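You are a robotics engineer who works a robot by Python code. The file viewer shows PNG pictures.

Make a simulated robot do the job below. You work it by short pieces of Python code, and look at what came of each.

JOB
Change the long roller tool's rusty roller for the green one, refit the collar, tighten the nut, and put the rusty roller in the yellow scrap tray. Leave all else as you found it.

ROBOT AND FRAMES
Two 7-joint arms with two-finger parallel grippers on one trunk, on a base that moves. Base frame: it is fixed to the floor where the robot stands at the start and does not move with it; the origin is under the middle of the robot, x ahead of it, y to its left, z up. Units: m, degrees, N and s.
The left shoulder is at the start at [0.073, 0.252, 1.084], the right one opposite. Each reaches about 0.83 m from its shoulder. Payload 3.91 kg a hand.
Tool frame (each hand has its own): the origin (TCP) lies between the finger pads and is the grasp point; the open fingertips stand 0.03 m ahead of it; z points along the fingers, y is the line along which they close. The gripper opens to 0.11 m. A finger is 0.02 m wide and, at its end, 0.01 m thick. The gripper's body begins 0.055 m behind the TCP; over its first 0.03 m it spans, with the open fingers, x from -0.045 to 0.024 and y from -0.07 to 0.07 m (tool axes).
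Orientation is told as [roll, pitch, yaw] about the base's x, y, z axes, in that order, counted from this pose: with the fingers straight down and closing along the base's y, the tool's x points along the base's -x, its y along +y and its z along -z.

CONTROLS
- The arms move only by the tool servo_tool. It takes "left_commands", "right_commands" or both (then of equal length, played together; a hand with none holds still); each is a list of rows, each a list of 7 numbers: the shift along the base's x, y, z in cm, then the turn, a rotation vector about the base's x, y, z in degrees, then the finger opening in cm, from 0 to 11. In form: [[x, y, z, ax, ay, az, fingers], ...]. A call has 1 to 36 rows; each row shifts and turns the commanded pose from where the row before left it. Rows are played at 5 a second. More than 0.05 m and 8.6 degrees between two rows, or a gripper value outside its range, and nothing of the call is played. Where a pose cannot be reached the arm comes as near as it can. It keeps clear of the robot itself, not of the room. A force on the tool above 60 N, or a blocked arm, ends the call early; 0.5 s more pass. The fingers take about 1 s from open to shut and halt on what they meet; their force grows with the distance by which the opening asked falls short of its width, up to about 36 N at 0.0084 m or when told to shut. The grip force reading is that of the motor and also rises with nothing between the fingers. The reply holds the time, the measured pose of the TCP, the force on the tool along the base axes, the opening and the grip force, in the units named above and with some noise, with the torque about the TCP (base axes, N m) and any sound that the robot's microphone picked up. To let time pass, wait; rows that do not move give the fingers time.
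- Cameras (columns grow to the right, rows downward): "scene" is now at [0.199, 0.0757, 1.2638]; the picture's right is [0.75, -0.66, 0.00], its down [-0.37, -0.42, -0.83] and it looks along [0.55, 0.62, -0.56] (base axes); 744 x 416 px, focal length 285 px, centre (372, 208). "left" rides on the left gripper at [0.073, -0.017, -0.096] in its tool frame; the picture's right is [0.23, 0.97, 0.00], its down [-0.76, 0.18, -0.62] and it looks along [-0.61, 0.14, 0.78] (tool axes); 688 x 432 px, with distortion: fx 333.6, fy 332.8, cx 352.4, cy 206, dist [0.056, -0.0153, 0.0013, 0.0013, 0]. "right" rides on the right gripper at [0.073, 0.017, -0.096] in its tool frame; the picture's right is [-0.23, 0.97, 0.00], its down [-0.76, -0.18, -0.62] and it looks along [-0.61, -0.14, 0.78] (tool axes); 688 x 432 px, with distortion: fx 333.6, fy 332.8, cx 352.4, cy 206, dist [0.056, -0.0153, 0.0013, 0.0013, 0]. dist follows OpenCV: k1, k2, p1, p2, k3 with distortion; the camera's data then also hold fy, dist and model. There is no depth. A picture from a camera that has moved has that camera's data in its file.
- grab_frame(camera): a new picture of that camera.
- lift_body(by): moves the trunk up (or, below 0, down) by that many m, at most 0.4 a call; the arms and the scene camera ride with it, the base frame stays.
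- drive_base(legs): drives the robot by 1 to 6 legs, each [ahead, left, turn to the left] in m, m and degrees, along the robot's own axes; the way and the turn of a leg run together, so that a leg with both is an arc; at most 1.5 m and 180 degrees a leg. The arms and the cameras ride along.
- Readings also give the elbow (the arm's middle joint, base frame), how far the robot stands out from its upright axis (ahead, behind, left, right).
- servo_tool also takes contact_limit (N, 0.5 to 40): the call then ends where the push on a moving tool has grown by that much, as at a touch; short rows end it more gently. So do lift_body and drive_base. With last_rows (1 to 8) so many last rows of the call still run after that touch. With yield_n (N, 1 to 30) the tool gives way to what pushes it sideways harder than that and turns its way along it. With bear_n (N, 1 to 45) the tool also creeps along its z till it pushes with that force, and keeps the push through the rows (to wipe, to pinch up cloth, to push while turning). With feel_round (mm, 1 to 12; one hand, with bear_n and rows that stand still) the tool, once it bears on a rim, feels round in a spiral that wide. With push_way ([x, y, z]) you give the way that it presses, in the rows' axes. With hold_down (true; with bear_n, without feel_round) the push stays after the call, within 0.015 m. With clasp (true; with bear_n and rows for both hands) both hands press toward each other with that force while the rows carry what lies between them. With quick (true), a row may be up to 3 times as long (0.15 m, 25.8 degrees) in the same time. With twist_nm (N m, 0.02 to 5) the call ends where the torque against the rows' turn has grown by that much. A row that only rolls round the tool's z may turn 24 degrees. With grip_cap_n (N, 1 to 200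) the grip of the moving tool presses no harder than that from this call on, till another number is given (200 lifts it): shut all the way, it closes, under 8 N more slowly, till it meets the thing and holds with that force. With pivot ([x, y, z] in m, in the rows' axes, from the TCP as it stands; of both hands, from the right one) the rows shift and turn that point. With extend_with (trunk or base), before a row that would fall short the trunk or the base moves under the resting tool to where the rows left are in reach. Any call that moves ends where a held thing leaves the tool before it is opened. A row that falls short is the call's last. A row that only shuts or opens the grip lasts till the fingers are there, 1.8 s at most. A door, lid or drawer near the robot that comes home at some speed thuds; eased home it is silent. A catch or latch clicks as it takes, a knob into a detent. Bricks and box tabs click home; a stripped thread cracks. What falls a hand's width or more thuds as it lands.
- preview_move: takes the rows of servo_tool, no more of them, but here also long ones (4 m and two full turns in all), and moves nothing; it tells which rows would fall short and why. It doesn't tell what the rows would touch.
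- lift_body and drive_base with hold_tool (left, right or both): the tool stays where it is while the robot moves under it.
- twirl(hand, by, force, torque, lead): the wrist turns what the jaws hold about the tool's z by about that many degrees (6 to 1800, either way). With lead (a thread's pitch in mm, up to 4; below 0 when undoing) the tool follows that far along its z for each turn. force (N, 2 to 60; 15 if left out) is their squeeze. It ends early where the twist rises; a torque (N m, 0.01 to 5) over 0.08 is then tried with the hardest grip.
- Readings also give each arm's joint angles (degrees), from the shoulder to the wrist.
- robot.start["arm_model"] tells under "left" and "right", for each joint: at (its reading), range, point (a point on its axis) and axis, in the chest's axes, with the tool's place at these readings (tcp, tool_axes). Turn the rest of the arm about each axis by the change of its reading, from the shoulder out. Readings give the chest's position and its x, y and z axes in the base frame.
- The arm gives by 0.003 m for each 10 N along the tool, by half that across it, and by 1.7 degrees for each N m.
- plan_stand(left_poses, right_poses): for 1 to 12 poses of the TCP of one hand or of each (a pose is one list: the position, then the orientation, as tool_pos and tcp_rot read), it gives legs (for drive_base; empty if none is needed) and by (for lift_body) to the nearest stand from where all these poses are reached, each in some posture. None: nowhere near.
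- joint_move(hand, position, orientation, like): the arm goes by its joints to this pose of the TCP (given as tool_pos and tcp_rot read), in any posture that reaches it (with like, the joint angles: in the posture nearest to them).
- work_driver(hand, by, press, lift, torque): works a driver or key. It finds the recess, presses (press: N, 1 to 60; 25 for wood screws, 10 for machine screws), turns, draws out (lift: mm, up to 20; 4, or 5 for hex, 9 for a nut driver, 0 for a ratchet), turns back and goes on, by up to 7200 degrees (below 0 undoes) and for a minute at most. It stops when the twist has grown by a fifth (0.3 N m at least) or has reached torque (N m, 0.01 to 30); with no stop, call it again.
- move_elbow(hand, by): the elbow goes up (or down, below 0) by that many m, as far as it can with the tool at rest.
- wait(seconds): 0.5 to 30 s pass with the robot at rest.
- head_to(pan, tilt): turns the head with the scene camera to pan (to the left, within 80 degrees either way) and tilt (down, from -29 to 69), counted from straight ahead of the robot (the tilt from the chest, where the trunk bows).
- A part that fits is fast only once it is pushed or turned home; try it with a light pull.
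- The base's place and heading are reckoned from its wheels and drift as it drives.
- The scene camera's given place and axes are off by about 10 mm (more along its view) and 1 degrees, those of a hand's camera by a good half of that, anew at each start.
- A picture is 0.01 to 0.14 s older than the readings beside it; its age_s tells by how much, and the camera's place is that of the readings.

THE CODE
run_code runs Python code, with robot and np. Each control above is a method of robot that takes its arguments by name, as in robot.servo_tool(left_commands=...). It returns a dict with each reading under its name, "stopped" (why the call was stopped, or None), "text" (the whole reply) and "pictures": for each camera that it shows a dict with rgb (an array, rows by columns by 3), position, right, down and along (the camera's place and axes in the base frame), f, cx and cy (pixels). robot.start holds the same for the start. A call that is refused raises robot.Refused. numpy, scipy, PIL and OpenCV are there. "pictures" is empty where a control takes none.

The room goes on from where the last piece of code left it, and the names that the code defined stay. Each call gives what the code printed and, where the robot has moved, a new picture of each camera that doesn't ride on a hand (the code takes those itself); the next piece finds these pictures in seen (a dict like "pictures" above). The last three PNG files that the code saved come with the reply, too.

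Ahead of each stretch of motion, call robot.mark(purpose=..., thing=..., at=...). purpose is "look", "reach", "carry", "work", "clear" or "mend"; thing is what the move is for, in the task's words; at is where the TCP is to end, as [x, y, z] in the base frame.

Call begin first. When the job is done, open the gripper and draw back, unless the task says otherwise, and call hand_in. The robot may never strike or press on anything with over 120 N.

Request:
begin()

```text
The code runs in /workdir/runs/start0.
clock: 0.0
left_tool_pos: [0.4115, 0.4328, 1.1488]
left_tcp_rot: [-0.1, -0.1, 0.0]
left_contact_force: [0.3, 0.0, 0.2]
left_torque: [0.01, 0.02, -0.02]
left_opening: 0.11
left_grip_force: 0.1
left_joint angles: [20.2, 119.3, 32.9, 99.6, 122.7, -103.0, 24.8]
left_elbow: [0.1324, 0.5351, 1.2557]
right_tool_pos: [0.4306, 0.0388, 1.1912]
right_tcp_rot: [0.0, 0.0, -0.1]
right_contact_force: [0.6, -0.2, -0.2]
right_torque: [-0.01, 0.0, -0.02]
right_opening: 0.1101
right_grip_force: 0.1
right_joint angles: [147.0, 1.0, -69.8, 74.1, -68.3, 115.2, -97.2]
right_elbow: [0.3704, -0.2293, 1.2404]
trunk travel left (down, up): [-0.348, 0.166]
robot x, y, heading: [-0.0009, -0.0025, 0.1]
stands out: [0.479, 0.307, 0.611, 0.316]
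chest position: [0.057, 0.0001, 1.094]
chest axes: [[0.8585, 0.0, -0.5129], [0.0, 1.0, 0.0], [0.5129, 0.0, 0.8585]]
head pan, tilt: [48.7, 34.3]
at 0 s; pictures: scene
```

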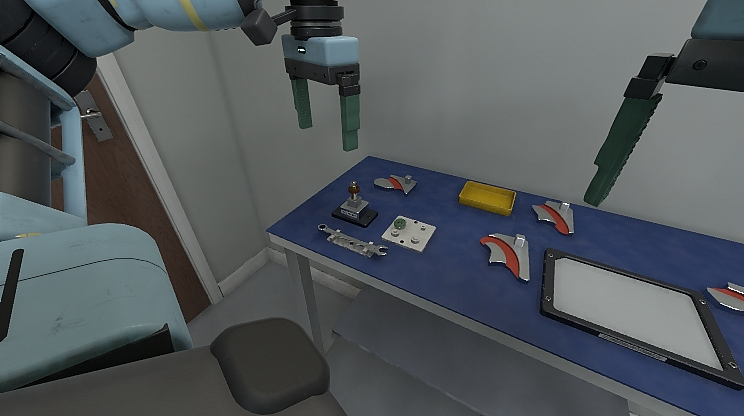

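```python
from PIL import Image
import cv2
print(robot.start.keys())
print(robot.start['arm_model'])
def save(p,name,crop=None,s=1):
    im=Image.fromarray(p['rgb'])
    if crop: im=im.crop(crop)
    if s!=1: im=im.resize((int(im.width*s),int(im.height*s)),Image.LANCZOS)
    im.save(name)
r=robot.grab_frame(camera='scene'); print(r['text']); S0=r['pictures']['scene']
print({k:v for k,v in S0.items() if k!='rgb'})
save(S0,'a.png',(300,160,540,290),5)
L0=robot.grab_frame(camera='left')['pictures']['left']; R0=robot.grab_frame(camera='right')['pictures']['right']
print({k:v for k,v in L0.items() if k!='rgb'})
save(L0,'l.png',s=1.5);save(R0,'r.png',s=1.5)
```

```text
dict_keys(['stopped', 'text', 'clock', 'left_tool_pos', 'left_tcp_rot', 'left_contact_force', 'left_torque', 'left_opening', 'left_grip_force', 'left_joint angles', 'left_elbow', 'right_tool_pos', 'right_tcp_rot', 'right_contact_force', 'right_torque', 'right_opening', 'right_grip_force', 'right_joint angles', 'right_elbow', 'trunk travel left (down, up)', 'robot x, y, heading', 'stands out', 'chest position', 'chest axes', 'head pan, tilt', 'pictures', 'arm_model'])
{'left': {'at': [20.2, 119.34, 32.93, 99.59, 122.7, -103.04, 24.81], 'range': [[-66.0, 170.0], [-23.0, 147.0], [-147.0, 147.0], [2.0, 144.0], [-164.0, 164.0], [-115.0, 115.0], [-172.0, 172.0]], 'point': [[0.02, 0.182, 0.0], [0.02, 0.252, 0.0], [0.0031, 0.339, 0.0459], [-0.0176, 0.5341, 0.1751], [0.0438, 0.5185, 0.256], [0.1782, 0.4333, 0.3913], [0.2065, 0.4333, 0.3441]], 'axis': [[0.0, -1.0, 0.0], [0.9385, 0.0, 0.3453], [0.1692, -0.8717, -0.4598], [0.7628, 0.4113, -0.499], [-0.6436, 0.4079, -0.6476], [-0.3592, -0.9082, -0.215], [-0.5132, -0.0002, 0.8583]], 'slides': [False, False, False, False, False, False, False], 'tcp': [0.2758, 0.4333, 0.2282],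 'tool_axes': [[-0.8583, -0.0011, -0.5132], [-0.001, 1.0, -0.0004], [0.5132, 0.0002, -0.8583]]}, 'right': {'at': [146.95, 0.96, -69.78, 74.07, -68.26, 115.16, -97.16], 'range': [[-66.0, 170.0], [-23.0, 147.0], [-147.0, 147.0], [2.0, 144.0], [-164.0, 164.0], [-115.0, 115.0], [-172.0, 172.0]], 'point': [[0.02, -0.182, 0.0], [0.02, -0.252, 0.0], [0.0744, -0.2537, 0.0837], [0.193, -0.2294, 0.285], [0.1992, -0.1494, 0.3492], [0.174, 0.0381, 0.4377], [0.2022, 0.0382, 0.3905]], 'axis': [[0.0, -1.0, 0.0], [0.8382, 0.0, -0.5453], [0.5453, -0.0167, 0.8381], [-0.7897, -0.3456, 0.5069], [-0.1207, 0.8976, 0.4239], [-0.8512, 0.1261, -0.5094], [0.5136, 0.0006, -0.858]], 'slides': [False, False, False, False, False, False, False], 'tcp': [0.2716, 0.0382, 0.2747], 'tool_axes': [[-0.858, 0.0015, -0.5136], [0.001, 1.0, 0.0013], [0.5136, 0.0006, -0.858]]}}
taken
{'position': array([0.199 , 0.0757, 1.2638]), 'right': array([ 0.7509, -0.6604,  0.    ]), 'down': array([-0.3722, -0.4233, -0.826 ]), 'along': array([ 0.5455,  0.6203, -0.5637]), 'f': 284.7, 'cx': 372.0, 'cy': 208.0, 'age_s': 0.018}
{'position': array([0.3385, 0.4171, 1.2436]), 'right': array([-2.265e-01,  9.740e-01,  8.000e-04]), 'down': array([0.7618, 0.1767, 0.6232]), 'along': array([ 0.6069,  0.1418, -0.782 ]), 'f': 333.6, 'cx': 352.4, 'cy': 206.0, 'fy': 332.8, 'dist': array([ 0.056 , -0.0153,  0.0013,  0.0013,  0.    ]), 'model': 'radial', 'age_s': 0.026}
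at 0 s; pictures: a.png, l.png, r.png
```

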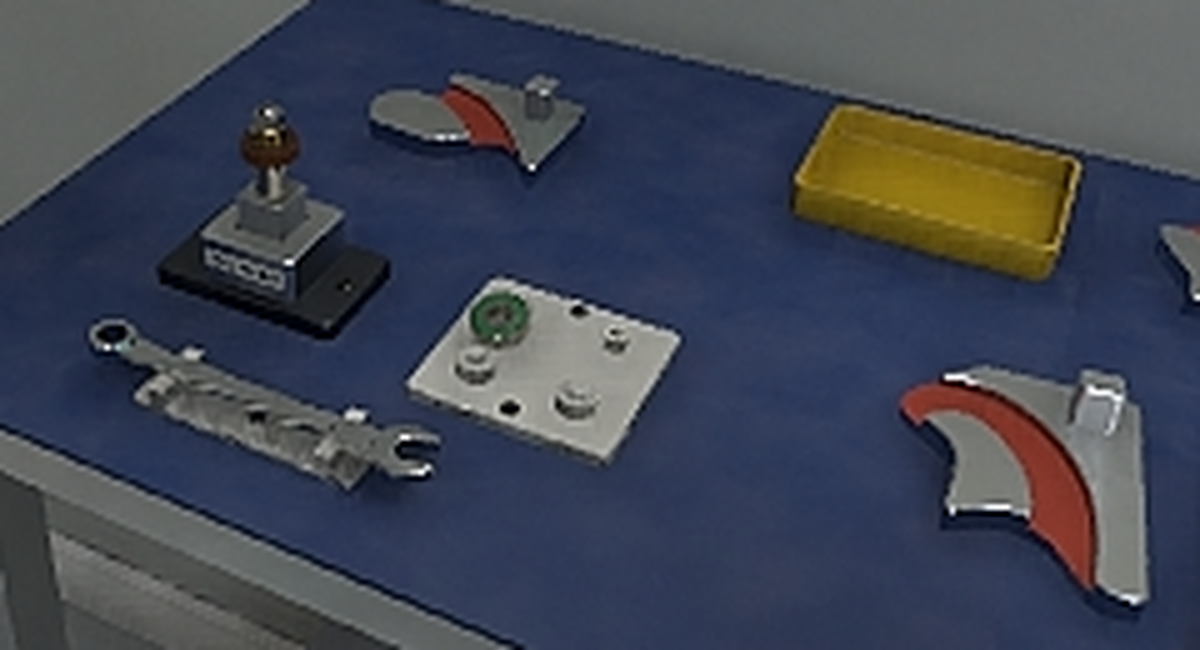

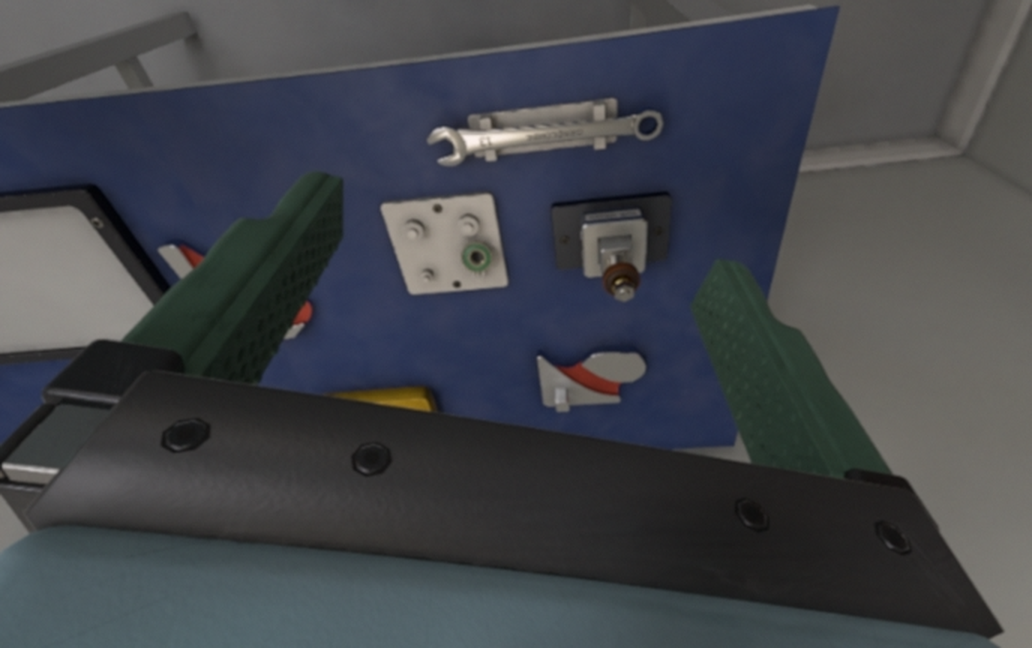

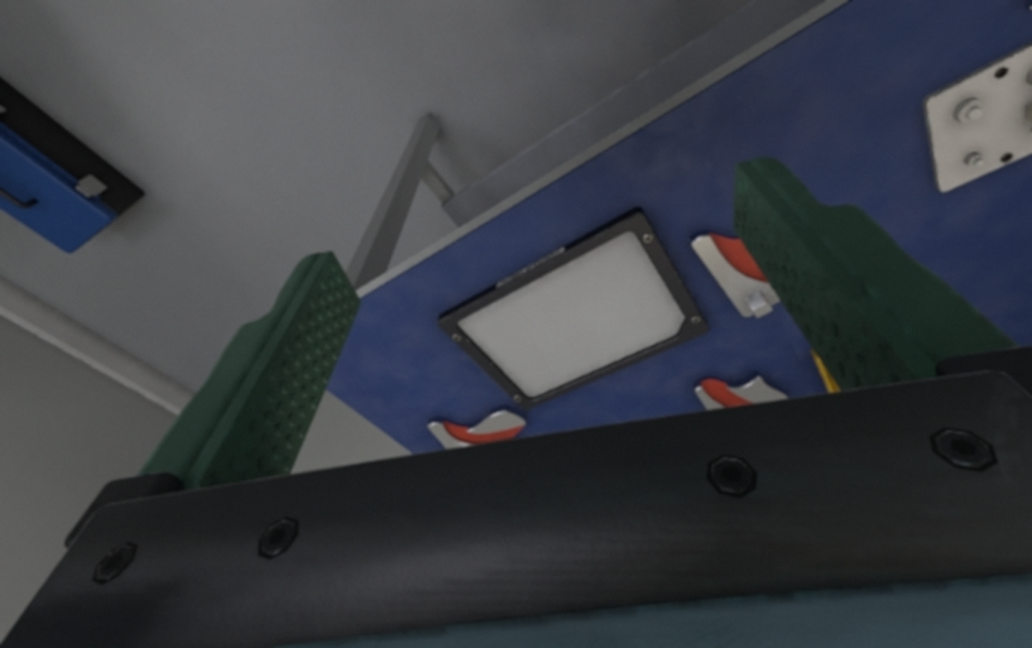

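```python
def avg(cam,n=6):
    ps=[robot.grab_frame(camera=cam)['pictures'][cam] for _ in range(n)]
    p=dict(ps[-1]); p['rgb']=np.clip(np.mean([q['rgb'].astype(float) for q in ps],0),0,255).astype(np.uint8)
    for k in ['position','right','down','along']: p[k]=np.mean([q[k] for q in ps],0)
    return p
def ray(p,u,v):
    if 'dist' in p:
        K=np.array([[p['f'],0,p['cx']],[0,p['fy'],p['cy']],[0,0,1]])
        x,y=cv2.undistortPoints(np.array([[[u,v]]],float),K,np.array(p['dist']))[0,0]
    else: x,y=(u-p['cx'])/p['f'],(v-p['cy'])/p['f']
    d=x*np.array(p['right'])+y*np.array(p['down'])+np.array(p['along'])
    return np.array(p['position']),d/np.linalg.norm(d)
def proj(p,X):
    X=np.atleast_2d(X)-p['position']
    c=np.stack([X@p['right'],X@p['down'],X@p['along']],1)
    K=np.array([[p['f'],0,p['cx']],[0,p.get('fy',p['f']),p['cy']],[0,0,1]])
    return cv2.projectPoints(c,np.zeros(3),np.zeros(3),K,np.array(p.get('dist',np.zeros(5)),float))[0][:,0]
def onz(p,u,v,z):
    o,d=ray(p,u,v); return o+d*(z-o[2])/d[2]
def tri(*obs):
    A=np.zeros((3,3));b=np.zeros(3);rs=[ray(*o) for o in obs]
    for o,d in rs:
        M=np.eye(3)-np.outer(d,d);A+=M;b+=M@o
    X=np.linalg.solve(A,b)
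    return X.round(4),[round(float(np.linalg.norm(np.cross(X-o,d))),4) for o,d in rs]
S0=avg('scene');L0=avg('left');R0=avg('right')
save(L0,'l.png',(240,50,460,210),6)
save(S0,'a.png',(310,170,445,265),10)
```

```text
at 0 s; pictures: l.png, a.png
```

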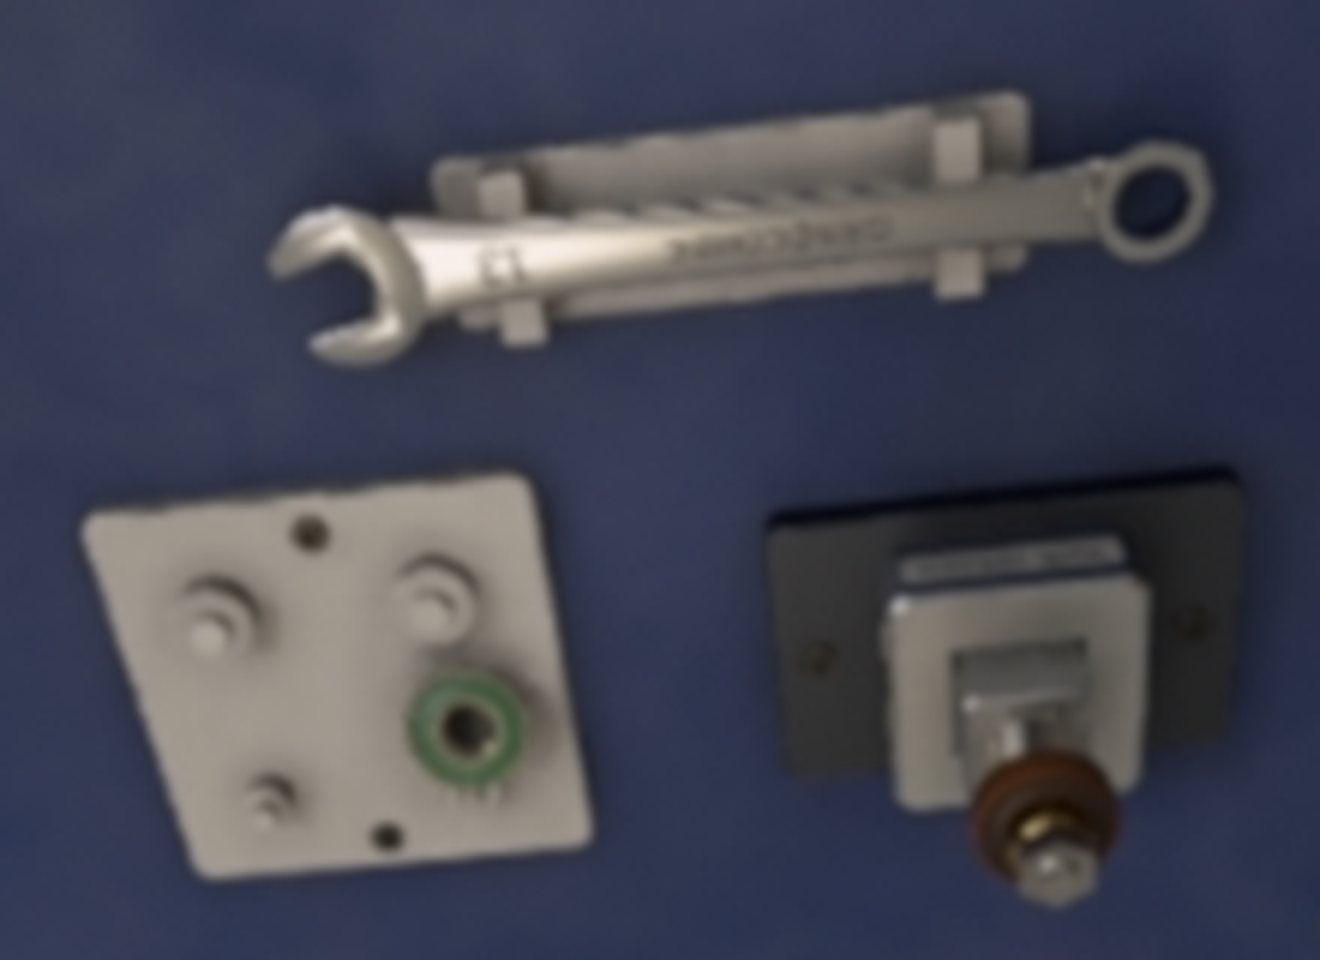

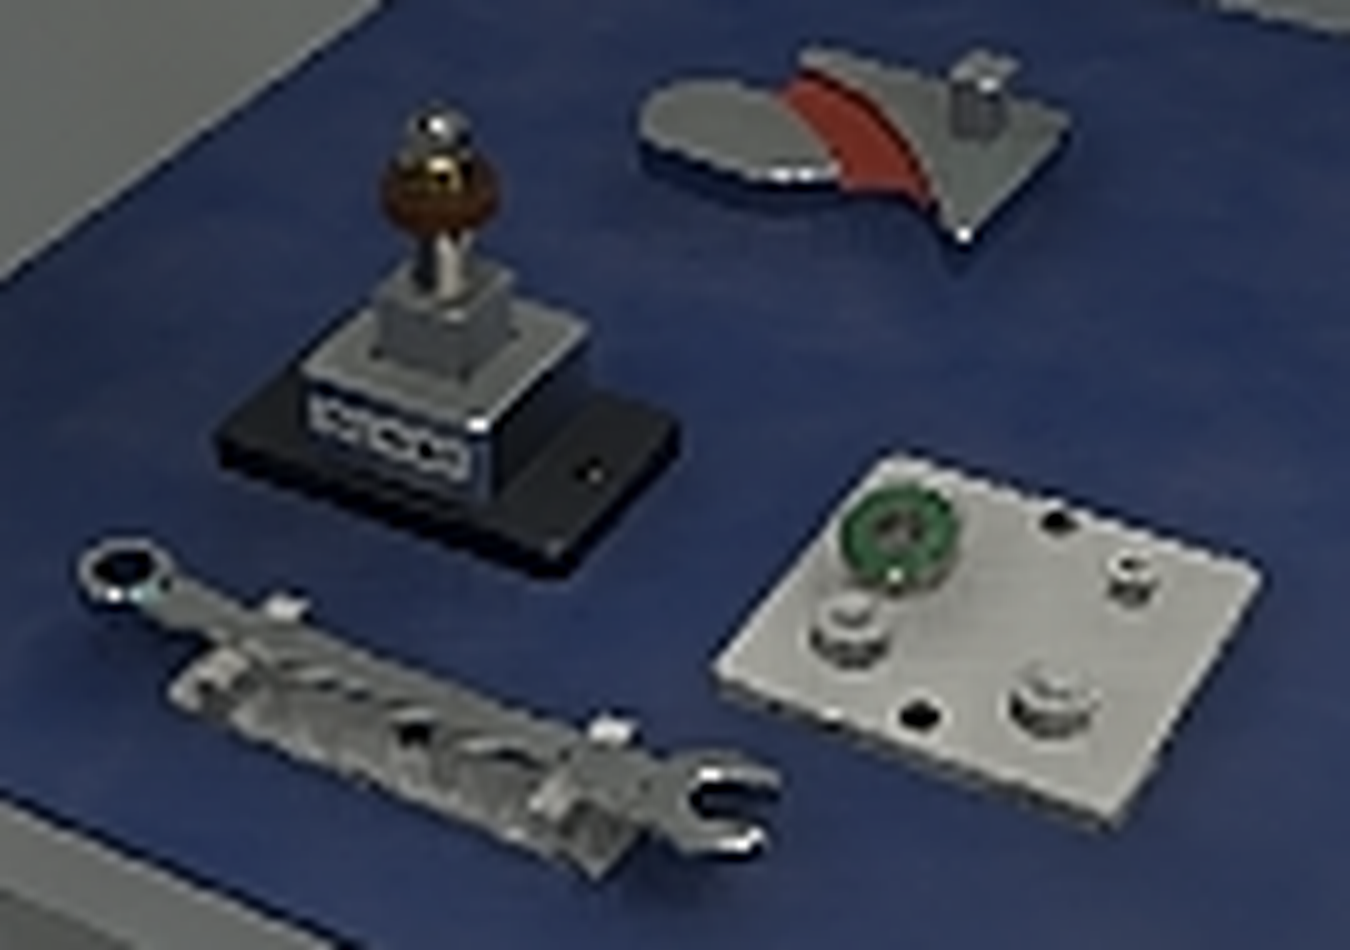

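```python
l=lambda x,y:(L0,240+x/6-.5,50+y/6-.5)
s=lambda x,y:(S0,310+x/10-.5,170+y/10-.5)
pts={'nut':((1056,870),(437,118)),'green':((466,728),(898,525)),'hole1':((310,533),(919,716)),'hole2':((387,836),(1056,523)),'ring':((1155,202),(126,567)),
'pegA':((208,640),(1052,682)),'pegB':((432,610),(850,605)),'pegC':((265,812),(1132,560)),'c1':((82,520),(1115,820)),'c2':((200,880),(1265,572)),'c3':((528,473),(712,668)),'c4':((595,845),(893,452)),
'bscrew':((818,657),(592,472)),'jaw1':((272,270),(765,838)),'jaw2':((312,348),(778,778)),'post1':((524,325),(610,728)),'post2':((960,277),(287,603)),'blk':((900,605),(478,424))}
for k,(a,b) in pts.items(): print(k,tri(l(*a),s(*b)))
```

```text
nut (array([0.5417, 0.535 , 0.9458]), [0.0034, 0.0034])
green (array([0.5853, 0.425 , 0.8696]), [0.0035, 0.0035])
hole1 (array([0.5518, 0.3852, 0.8577]), [0.0033, 0.0033])
hole2 (array([0.6272, 0.4122, 0.8568]), [0.0029, 0.0029])
ring (array([0.4439, 0.5292, 0.8703]), [0.0041, 0.0041])
pegA (array([0.5763, 0.3679, 0.8655]), [0.0017, 0.0017])
pegB (array([0.5584, 0.4132, 0.8679]), [0.0033, 0.0033])
pegC (array([0.6202, 0.384 , 0.8658]), [0.0029, 0.0029])
c1 (array([0.5613, 0.3377, 0.8548]), [0.0031, 0.0031])
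c2 (array([0.6526, 0.3698, 0.8539]), [0.0028, 0.0028])
c3 (array([0.529 , 0.4274, 0.8568]), [0.0042, 0.0042])
c4 (array([0.622 , 0.4611, 0.8531]), [0.0036, 0.0036])
bscrew (array([0.5559, 0.4981, 0.8591]), [0.0034, 0.0034])
jaw1 (array([0.4935, 0.3728, 0.8673]), [0.0034, 0.0034])
jaw2 (array([0.506 , 0.382 , 0.8695]), [0.0033, 0.0033])
post1 (array([0.4944, 0.4211, 0.8641]), [0.0034, 0.0034])
post2 (array([0.4668, 0.5001, 0.8651]), [0.0041, 0.0041])
blk (array([0.5277, 0.506 , 0.8821]), [0.0036, 0.0036])
at 0 s; pictures: none, as the robot has not moved
```

```python
for n,(u,v,z) in dict(cornerFL=(266,231,.85),cornerBL=(368,156,.85),front=(660,410,.85),back=(740,238,.85),skirt1=(222,298,0),skirt2=(268,262,0),door=(190,322,0),leg=(322,350,0),
   tray1=(459,197,.875),tray2=(467,181,.875),tray3=(516,192,.875),tray4=(510,210,.875)).items(): print(n,onz(S0,u,v,z).round(3))
for n,(u,v,z) in dict(cornerFL=(838/1.5,6/1.5,.85),sk1=(802/1.5,172/1.5,0),sk2=(965/1.5,155/1.5,0),sk3=(990/1.5,20/1.5,0),leg=(190/1.5,25/1.5,0)).items(): print(n,onz(L0,u,v,z).round(3))
save(S0,'a.png',s=2)
print(robot.plan_stand(left_poses=[[.542,.535,.97,0,0,0],[.576,.368,.89,0,0,0],[.80,.36,.93,0,0,0]],right_poses=[[.478,.435,.89,0,0,109],[.575,.44,.97,0,0,109]])['text'])
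```

```text
cornerFL [0.354 0.622 0.85 ]
cornerBL [0.803 0.784 0.85 ]
front [ 0.574 -0.05   0.85 ]
back [ 1.138 -0.101  0.85 ]
skirt1 [0.248 1.354 0.   ]
skirt2 [0.551 1.446 0.   ]
door [0.081 1.309 0.   ]
leg [0.494 0.756 0.   ]
tray1 [0.776 0.394 0.875]
tray2 [0.865 0.428 0.875]
tray3 [0.91  0.309 0.875]
tray4 [0.818 0.279 0.875]
cornerFL [0.346 0.63  0.85 ]
sk1 [0.705 1.224 0.   ]
sk2 [0.581 1.584 0.   ]
sk3 [0.32  1.413 0.   ]
leg [ 0.707 -0.241  0.   ]
legs: [[0.225, 0.3, 0.0]]
by: 0.0
at 0 s; pictures: scene, a.png
```

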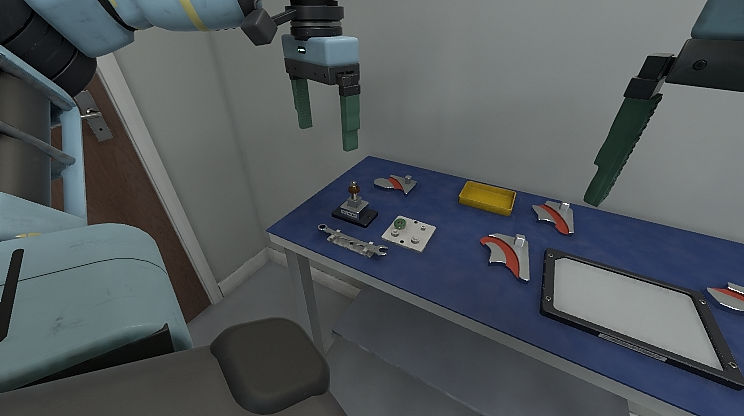

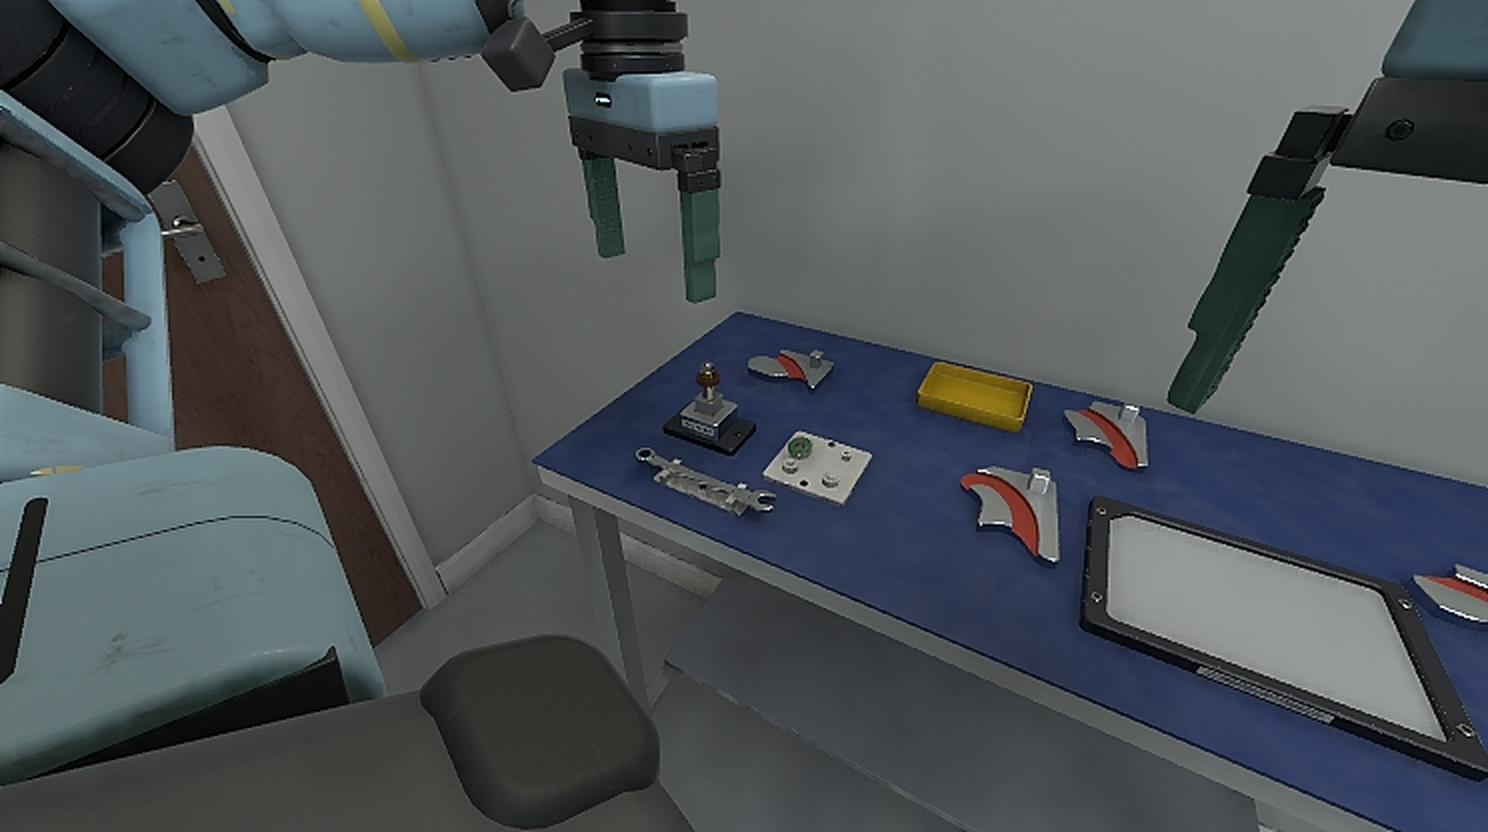

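```python
from scipy.spatial.transform import Rotation as Rot, Slerp
from scipy.optimize import least_squares
np.set_printoptions(suppress=True,precision=4,linewidth=160)
RT0=np.diag([-1.,1,-1])
def Rm(rpy): return Rot.from_euler('xyz',rpy,degrees=True).as_matrix()@RT0
AM=robot.start['arm_model']
def fk(h,q,cp,cA):
    m=AM[h];R=np.eye(3);t=np.zeros(3);P=[]
    for i in range(7):
        p=np.array(m['point'][i]);a=np.array(m['axis'][i]);a=a/np.linalg.norm(a)
        P.append(R@p+t)
        Ri=Rot.from_rotvec(a*np.radians(q[i]-m['at'][i])).as_matrix()
        t=t+R@(p-Ri@p);R=R@Ri
    C=np.array(cA).T
    return cp+C@(R@m['tcp']+t),C@R@np.array(m['tool_axes']).T,[cp+C@p for p in P]
cp=np.array(robot.start['chest position']);cA=robot.start['chest axes']
for h in AM: print(fk(h,AM[h]['at'],cp,cA)[:2])
def ik(h,pos,rpy,q0):
    rg=np.array(AM[h]['range'])
    def f(q):
        p,R,_=fk(h,q,cp,cA)
        return np.r_[(p-pos)*1000,Rot.from_matrix(R@Rm(rpy).T).as_rotvec()*300,(q-q0)*.003]
    s=least_squares(f,np.clip(q0,rg[:,0]+1,rg[:,1]-1),bounds=(rg[:,0],rg[:,1]))
    return s.x,np.linalg.norm(s.fun[:6]),fk(h,s.x,cp,cA)[2][3]
for h,ps in dict(left=[([.415,-.005,.89],90),([.415,-.005,.89],-90),([.41,.07,.97],0),([.44,.14,.97],-45),([.51,.17,.97],-90)],right=[([.51,.07,.97],0),([.51,.07,.97],90),([.5,-.08,.89],0),([.5,-.08,.89],90),([.70,-.2,.9],0)]).items():
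    for p,y in ps:
        q,e,el=ik(h,np.array(p),[0,0,y],np.array(AM[h]['at']));print(h,p,y,q.round(0),round(e,1),el.round(2))
print(np.array([robot.grab_frame(camera='left')['pictures']['left']['position'] for _ in range(5)]))
print(robot.grab_frame(camera='left').keys())
```

```text
(array([0.4108, 0.4334, 1.1485]), array([[-1.0001, -0.0011,  0.0004],
       [-0.0011,  1.    ,  0.0002],
       [-0.0004,  0.0002, -1.0001]]))
(array([0.4311, 0.0383, 1.1905]), array([[-1.    ,  0.0015,  0.0009],
       [ 0.0015,  1.    ,  0.0006],
       [-0.0009,  0.0006, -1.    ]]))
left [0.415, -0.005, 0.89] 90 [-60. 147.  90. 119.  91. -80. 172.] 94.4 [0.37 0.41 1.08]
left [0.415, -0.005, 0.89] -90 [-60. 147.  90. 122.  88. -81.  -1.] 90.5 [0.37 0.41 1.08]
left [0.41, 0.07, 0.97] 0 [-46. 147.  90. 120. 103. -88.  87.] 27.9 [0.36 0.41 1.15]
left [0.44, 0.14, 0.97] -45 [-23. 147.  61. 116. 115. -72.  26.] 0.0 [0.32 0.41 1.25]
left [0.51, 0.17, 0.97] -90 [-27. 147.  60. 102. 115. -75. -31.] 0.0 [0.33 0.41 1.23]
right [0.51, 0.07, 0.97] 0 [ 127.   -1.  -85.   74.  -85.   96. -105.] 0.0 [ 0.4  -0.22  1.12]
right [0.51, 0.07, 0.97] 90 [ 126.    3.  -83.   91.  -90.   96. -172.] 76.8 [ 0.41 -0.24  1.12]
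right [0.5, -0.08, 0.89] 0 [ 119.   25.  -88.  100.  -92.   92. -106.] 0.0 [ 0.39 -0.37  1.07]
right [0.5, -0.08, 0.89] 90 [ 137.   22. -111.  113.  -90.   72. -172.] 77.9 [ 0.38 -0.35  1.16]
right [0.7, -0.2, 0.9] 0 [ 121.   12.  -90.   35.  -90.   91. -157.] 0.0 [ 0.41 -0.29  1.09]
[[0.3385 0.4171 1.2436]
 [0.3385 0.4171 1.2436]
 [0.3385 0.4171 1.2436]
 [0.3385 0.4171 1.2436]
 [0.3385 0.4171 1.2436]]
dict_keys(['stopped', 'text', 'taken', 'pictures'])
at 0 s; pictures: none, as the robot has not moved
```

```python
for q0 in [[120,20,-90,100,90,-90,100],[120,20,90,100,90,-90,100],[100,20,-60,100,-90,90,-70],[90,30,-60,100,90,-90,0]]:
  print(q0)
  for p,y in [([.415,-.005,.89],90),([.415,-.005,.89],-90),([.41,.07,.97],0),([.44,.14,.97],-45),([.51,.17,.97],-90)]:
    q,e,el=ik('left',np.array(p),[0,0,y],np.array(q0,float));print('  ',p,y,q.round(0),round(e,1),el.round(2))
```

```text
[120, 20, -90, 100, 90, -90, 100]
   [0.415, -0.005, 0.89] 90 [ 157.    1. -127.  108.  122.  -50.  172.] 0.0 [0.36 0.24 1.26]
   [0.415, -0.005, 0.89] -90 [121.  14. -90. 108.  90. -90.   4.] 0.0 [0.4  0.3  1.08]
   [0.41, 0.07, 0.97] 0 [127.  27. -83. 116.  99. -96.  90.] 0.0 [0.38 0.37 1.12]
   [0.44, 0.14, 0.97] -45 [125.  38. -81. 116.  98. -99.  34.] 0.0 [0.35 0.43 1.11]
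   [0.51, 0.17, 0.97] -90 [ 124.   38.  -82.  102.   95. -100.  -25.] 0.0 [0.36 0.43 1.11]
[120, 20, 90, 100, 90, -90, 100]
   [0.415, -0.005, 0.89] 90 [  94.    9.  -63.  105.   68. -115.  172.] 24.0 [0.38 0.28 0.95]
   [0.415, -0.005, 0.89] -90 [162. -23. 147. 134. -90. -67. 172.] 294.9 [0.33 0.14 1.27]
   [0.41, 0.07, 0.97] 0 [ 109.   22.  -63.  116.   90. -115.   92.] 0.0 [0.39 0.35 1.03]
   [0.44, 0.14, 0.97] -45 [166. -20. 147. 144. -64. -54. 172.] 268.3 [0.32 0.16 1.29]
   [0.51, 0.17, 0.97] -90 [ 125.  -23.   84.  105.  -92. -115.  172.] 257.3 [0.39 0.15 1.11]
[100, 20, -60, 100, -90, 90, -70]
   [0.415, -0.005, 0.89] 90 [ 103.   11.  -72.  108. -104.  109.    1.] 0.0 [0.39 0.29 0.99]
   [0.415, -0.005, 0.89] -90 [ 123.   14.  -93.  110.  -90.   87. -172.] 14.9 [0.4  0.3  1.09]
   [0.41, 0.07, 0.97] 0 [112.  23. -67. 116. -88. 111. -88.] 0.0 [0.39 0.36 1.05]
   [0.44, 0.14, 0.97] -45 [ 110.   34.  -64.  116.  -89.  112. -145.] 0.0 [0.36 0.42 1.04]
   [0.51, 0.17, 0.97] -90 [ 115.   32.  -68.  118.  -90.  112. -172.] 115.1 [0.37 0.41 1.06]
[90, 30, -60, 100, 90, -90, 0]
   [0.415, -0.005, 0.89] 90 [  94.    9.  -63.  105.   68. -115.  172.] 24.0 [0.38 0.28 0.95]
   [0.415, -0.005, 0.89] -90 [ 105.   12.  -75.  108.   79. -106.    2.] 0.0 [0.4  0.29 1.  ]
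   [0.41, 0.07, 0.97] 0 [ 112.   23.  -66.  116.   91. -112.   92.] 0.0 [0.39 0.36 1.04]
   [0.44, 0.14, 0.97] -45 [ 109.   33.  -62.  116.   90. -113.   35.] 0.0 [0.36 0.41 1.04]
   [0.51, 0.17, 0.97] -90 [ 111.   34.  -63.  102.   86. -112.  -25.] 0.0 [0.36 0.42 1.05]
at 0 s; pictures: none, as the robot has not moved
```

```python
robot.mark(purpose='reach',thing='long roller tool',at=[0.22,0.73,1.149])
r=robot.drive_base(legs=[[0.222,0.060,40]]);print(r['text'])
r=robot.head_to(pan=-3,tilt=46);print(r['text'])
last=r
S1=avg('scene');R1=avg('right');save(S1,'a.png',s=2);save(R1,'r.png',s=2)
```

```text
clock: 2.8
left_tool_pos: [0.2314, 0.724, 1.1487]
left_tcp_rot: [0.0, 0.0, 39.3]
left_contact_force: [-0.2, -0.7, 0.1]
left_torque: [0.0, 0.01, 0.0]
left_opening: 0.11
left_grip_force: 0.1
left_joint angles: [20.2, 119.3, 32.9, 99.6, 122.7, -103.0, 24.8]
left_elbow: [-0.0469, 0.6264, 1.2556]
right_tool_pos: [0.496, 0.4307, 1.1897]
right_tcp_rot: [0.0, -0.2, 39.0]
right_contact_force: [-0.7, 0.5, -1.0]
right_torque: [0.02, 0.01, 0.0]
right_opening: 0.1101
right_grip_force: 0.1
right_joint angles: [146.9, 1.0, -69.8, 74.1, -68.3, 115.2, -97.2]
right_elbow: [0.6189, 0.1828, 1.2389]
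trunk travel left (down, up): [-0.348, 0.166]
robot x, y, heading: [0.1893, 0.1271, 39.1]
stands out: [0.479, 0.307, 0.611, 0.316]
chest position: [0.2304, 0.1654, 1.0934]
chest axes: [[0.6653, 0.5427, -0.5128], [-0.632, 0.775, 0.0002], [0.3975, 0.3239, 0.8585]]
head pan, tilt: [48.7, 34.3]
clock: 4.4
left_tool_pos: [0.2313, 0.7243, 1.1485]
left_tcp_rot: [0.0, 0.0, 39.3]
left_contact_force: [0.0, -0.4, 0.4]
left_torque: [0.0, 0.0, 0.0]
left_opening: 0.11
left_grip_force: 0.0
left_joint angles: [20.2, 119.3, 32.9, 99.6, 122.7, -103.0, 24.8]
left_elbow: [-0.0469, 0.6264, 1.2556]
right_tool_pos: [0.496, 0.4311, 1.1897]
right_tcp_rot: [0.0, -0.2, 39.0]
right_contact_force: [-0.2, 0.1, 0.0]
right_torque: [0.02, 0.01, 0.0]
right_opening: 0.1101
right_grip_force: 0.0
right_joint angles: [147.0, 1.0, -69.8, 74.1, -68.3, 115.2, -97.2]
right_elbow: [0.6192, 0.1854, 1.2398]
trunk travel left (down, up): [-0.348, 0.166]
robot x, y, heading: [0.1893, 0.1271, 39.1]
stands out: [0.479, 0.307, 0.611, 0.316]
chest position: [0.2304, 0.1657, 1.0934]
chest axes: [[0.6652, 0.5426, -0.5129], [-0.6321, 0.7749, 0.0], [0.3974, 0.3242, 0.8585]]
head pan, tilt: [-2.9, 46.1]
at 4 s; pictures: scene, a.png, r.png
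```

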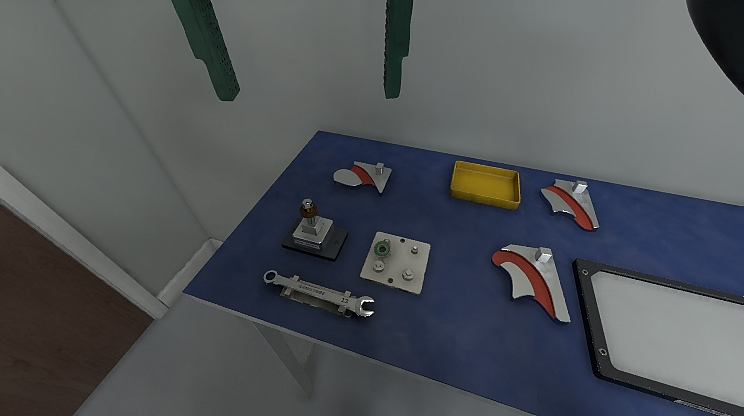

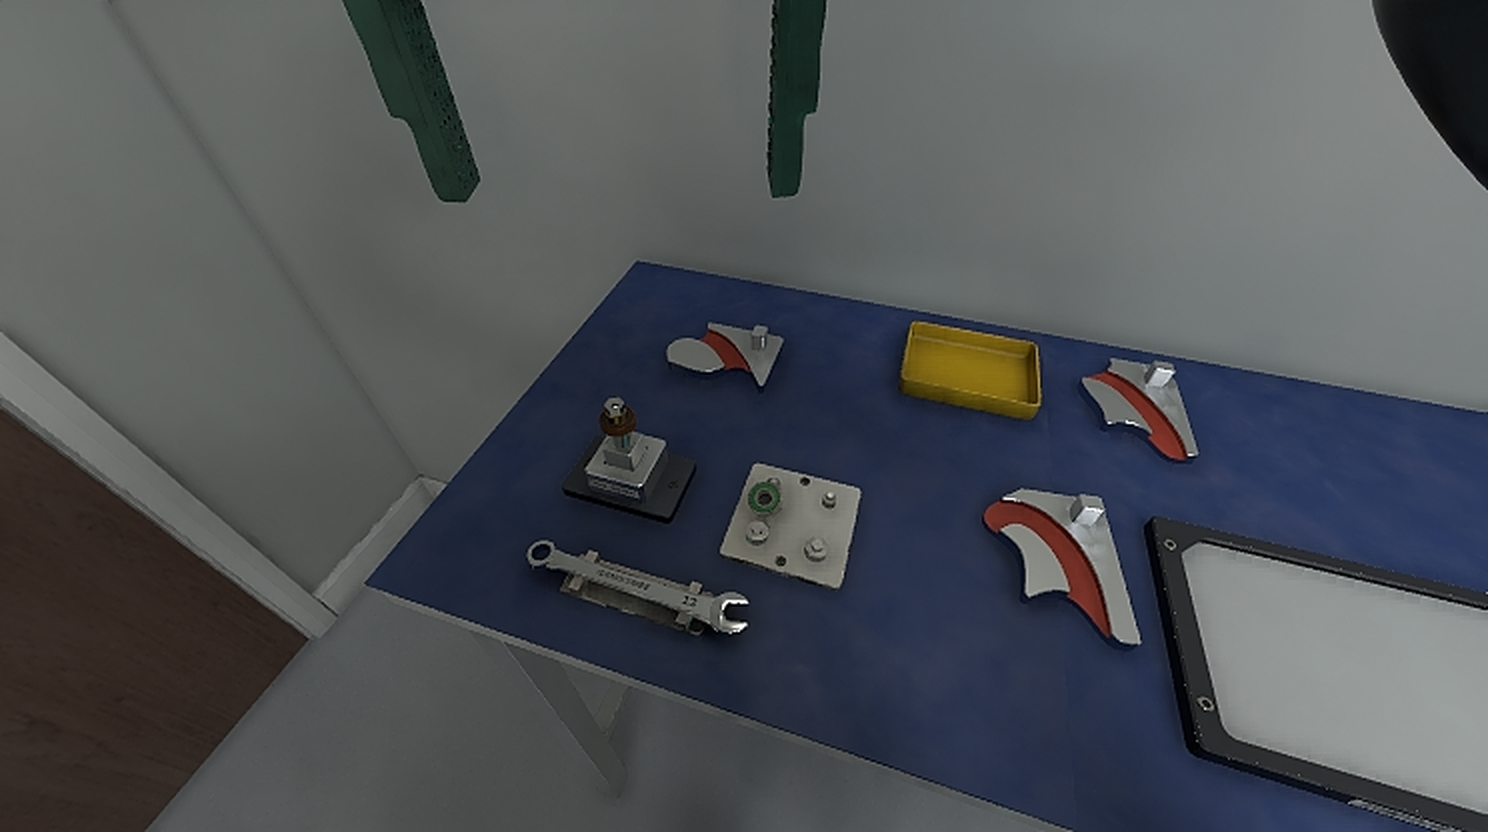

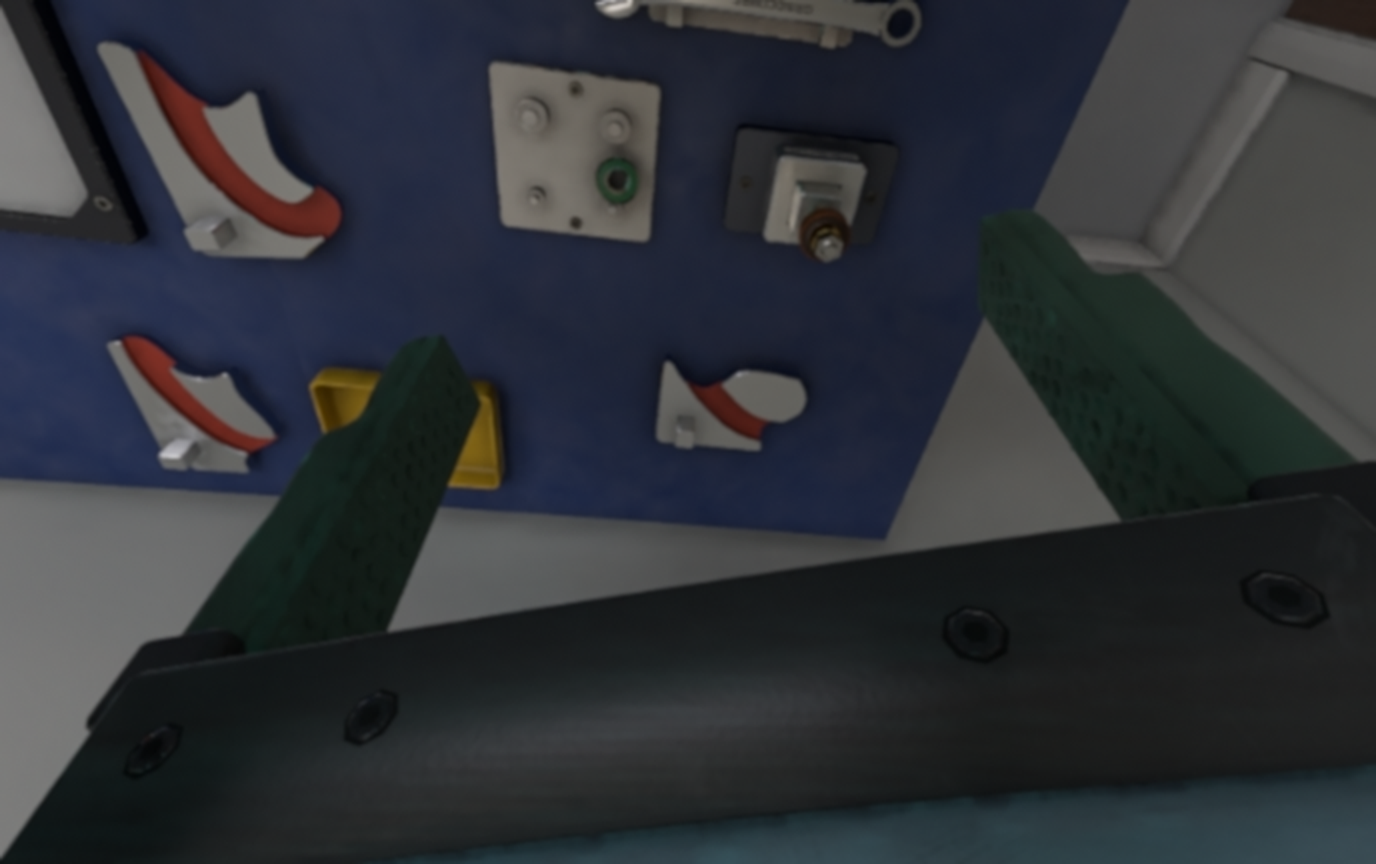

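```python
save(S1,'a.png',(255,190,440,330),7);save(R1,'r.png',(235,0,470,140),6)
cp=np.array(last['chest position']);cA=last['chest axes']
for q0 in [[120,20,-90,100,90,-90,150],[20,119,33,100,123,-103,90]]:
  for p,y in [([.478,.435,.99],109),([.478,.435,.89],109),([.45,.56,.97],-15),([.51,.63,.97],-71)]:
    q,e,el=ik('left',np.array(p),[0,0,y],np.array(q0,float));print('  ',p,y,q.round(0),round(e,1),el.round(2))
for p,y in [([.542,.535,.97],60),([.542,.535,.97],90),([.56,.48,1.0],100),([.58,.37,.89],60),([.84,.35,.9],30),([.66,.36,1.05],89)]:
    q,e,el=ik('right',np.array(p),[0,0,y],np.array(last['right_joint angles']));print('R  ',p,y,q.round(0),round(e,1),el.round(2))
```

```text
[0.478, 0.435, 0.99] 109 [130.  23. -83. 112. 102. -97. 159.] 0.0 [0.26 0.65 1.14]
   [0.478, 0.435, 0.89] 109 [120.  24. -90. 114.  89. -90. 160.] 0.0 [0.26 0.66 1.08]
   [0.45, 0.56, 0.97] -15 [ 124.   40.  -80.  110.   96. -100.   17.] 0.0 [0.18 0.69 1.1 ]
   [0.51, 0.63, 0.97] -71 [ 127.   15. -147.    2.  155. -106.  172.] 410.7 [0.29 0.63 1.09]
   [0.478, 0.435, 0.99] 109 [-43. 147.  90. 119. 105. -87. 156.] 44.5 [0.21 0.67 1.16]
   [0.478, 0.435, 0.89] 109 [-60. 147.  90. 121.  89. -86. 157.] 42.8 [0.21 0.68 1.08]
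   [0.45, 0.56, 0.97] -15 [-23. 146.  58. 110. 116. -72.   9.] 0.0 [0.17 0.65 1.24]
   [0.51, 0.63, 0.97] -71 [-41. 147.  76.  88. 105. -87. -58.] 0.0 [0.2  0.67 1.17]
R   [0.542, 0.535, 0.97] 60 [ 128.   -6.  -86.   63.  -86.   96. -131.] 0.0 [0.61 0.24 1.12]
R   [0.542, 0.535, 0.97] 90 [ 127.   -6.  -85.   63.  -86.   97. -161.] 0.0 [0.61 0.24 1.12]
R   [0.56, 0.48, 1.0] 100 [ 128.    4.  -81.   79.  -85.  101. -166.] 0.0 [0.66 0.19 1.13]
R   [0.58, 0.37, 0.89] 60 [ 118.   25.  -88.  108.  -92.   92. -118.] 0.0 [0.72 0.09 1.07]
R   [0.84, 0.35, 0.9] 30 [ 121.   30.  -88.   65.  -91.   91. -136.] 0.0 [0.73 0.06 1.08]
R   [0.66, 0.36, 1.05] 89 [ 129.   27.  -74.   93.  -81.  109. -161.] 0.0 [0.72 0.08 1.13]
at 4 s; pictures: a.png, r.png
```

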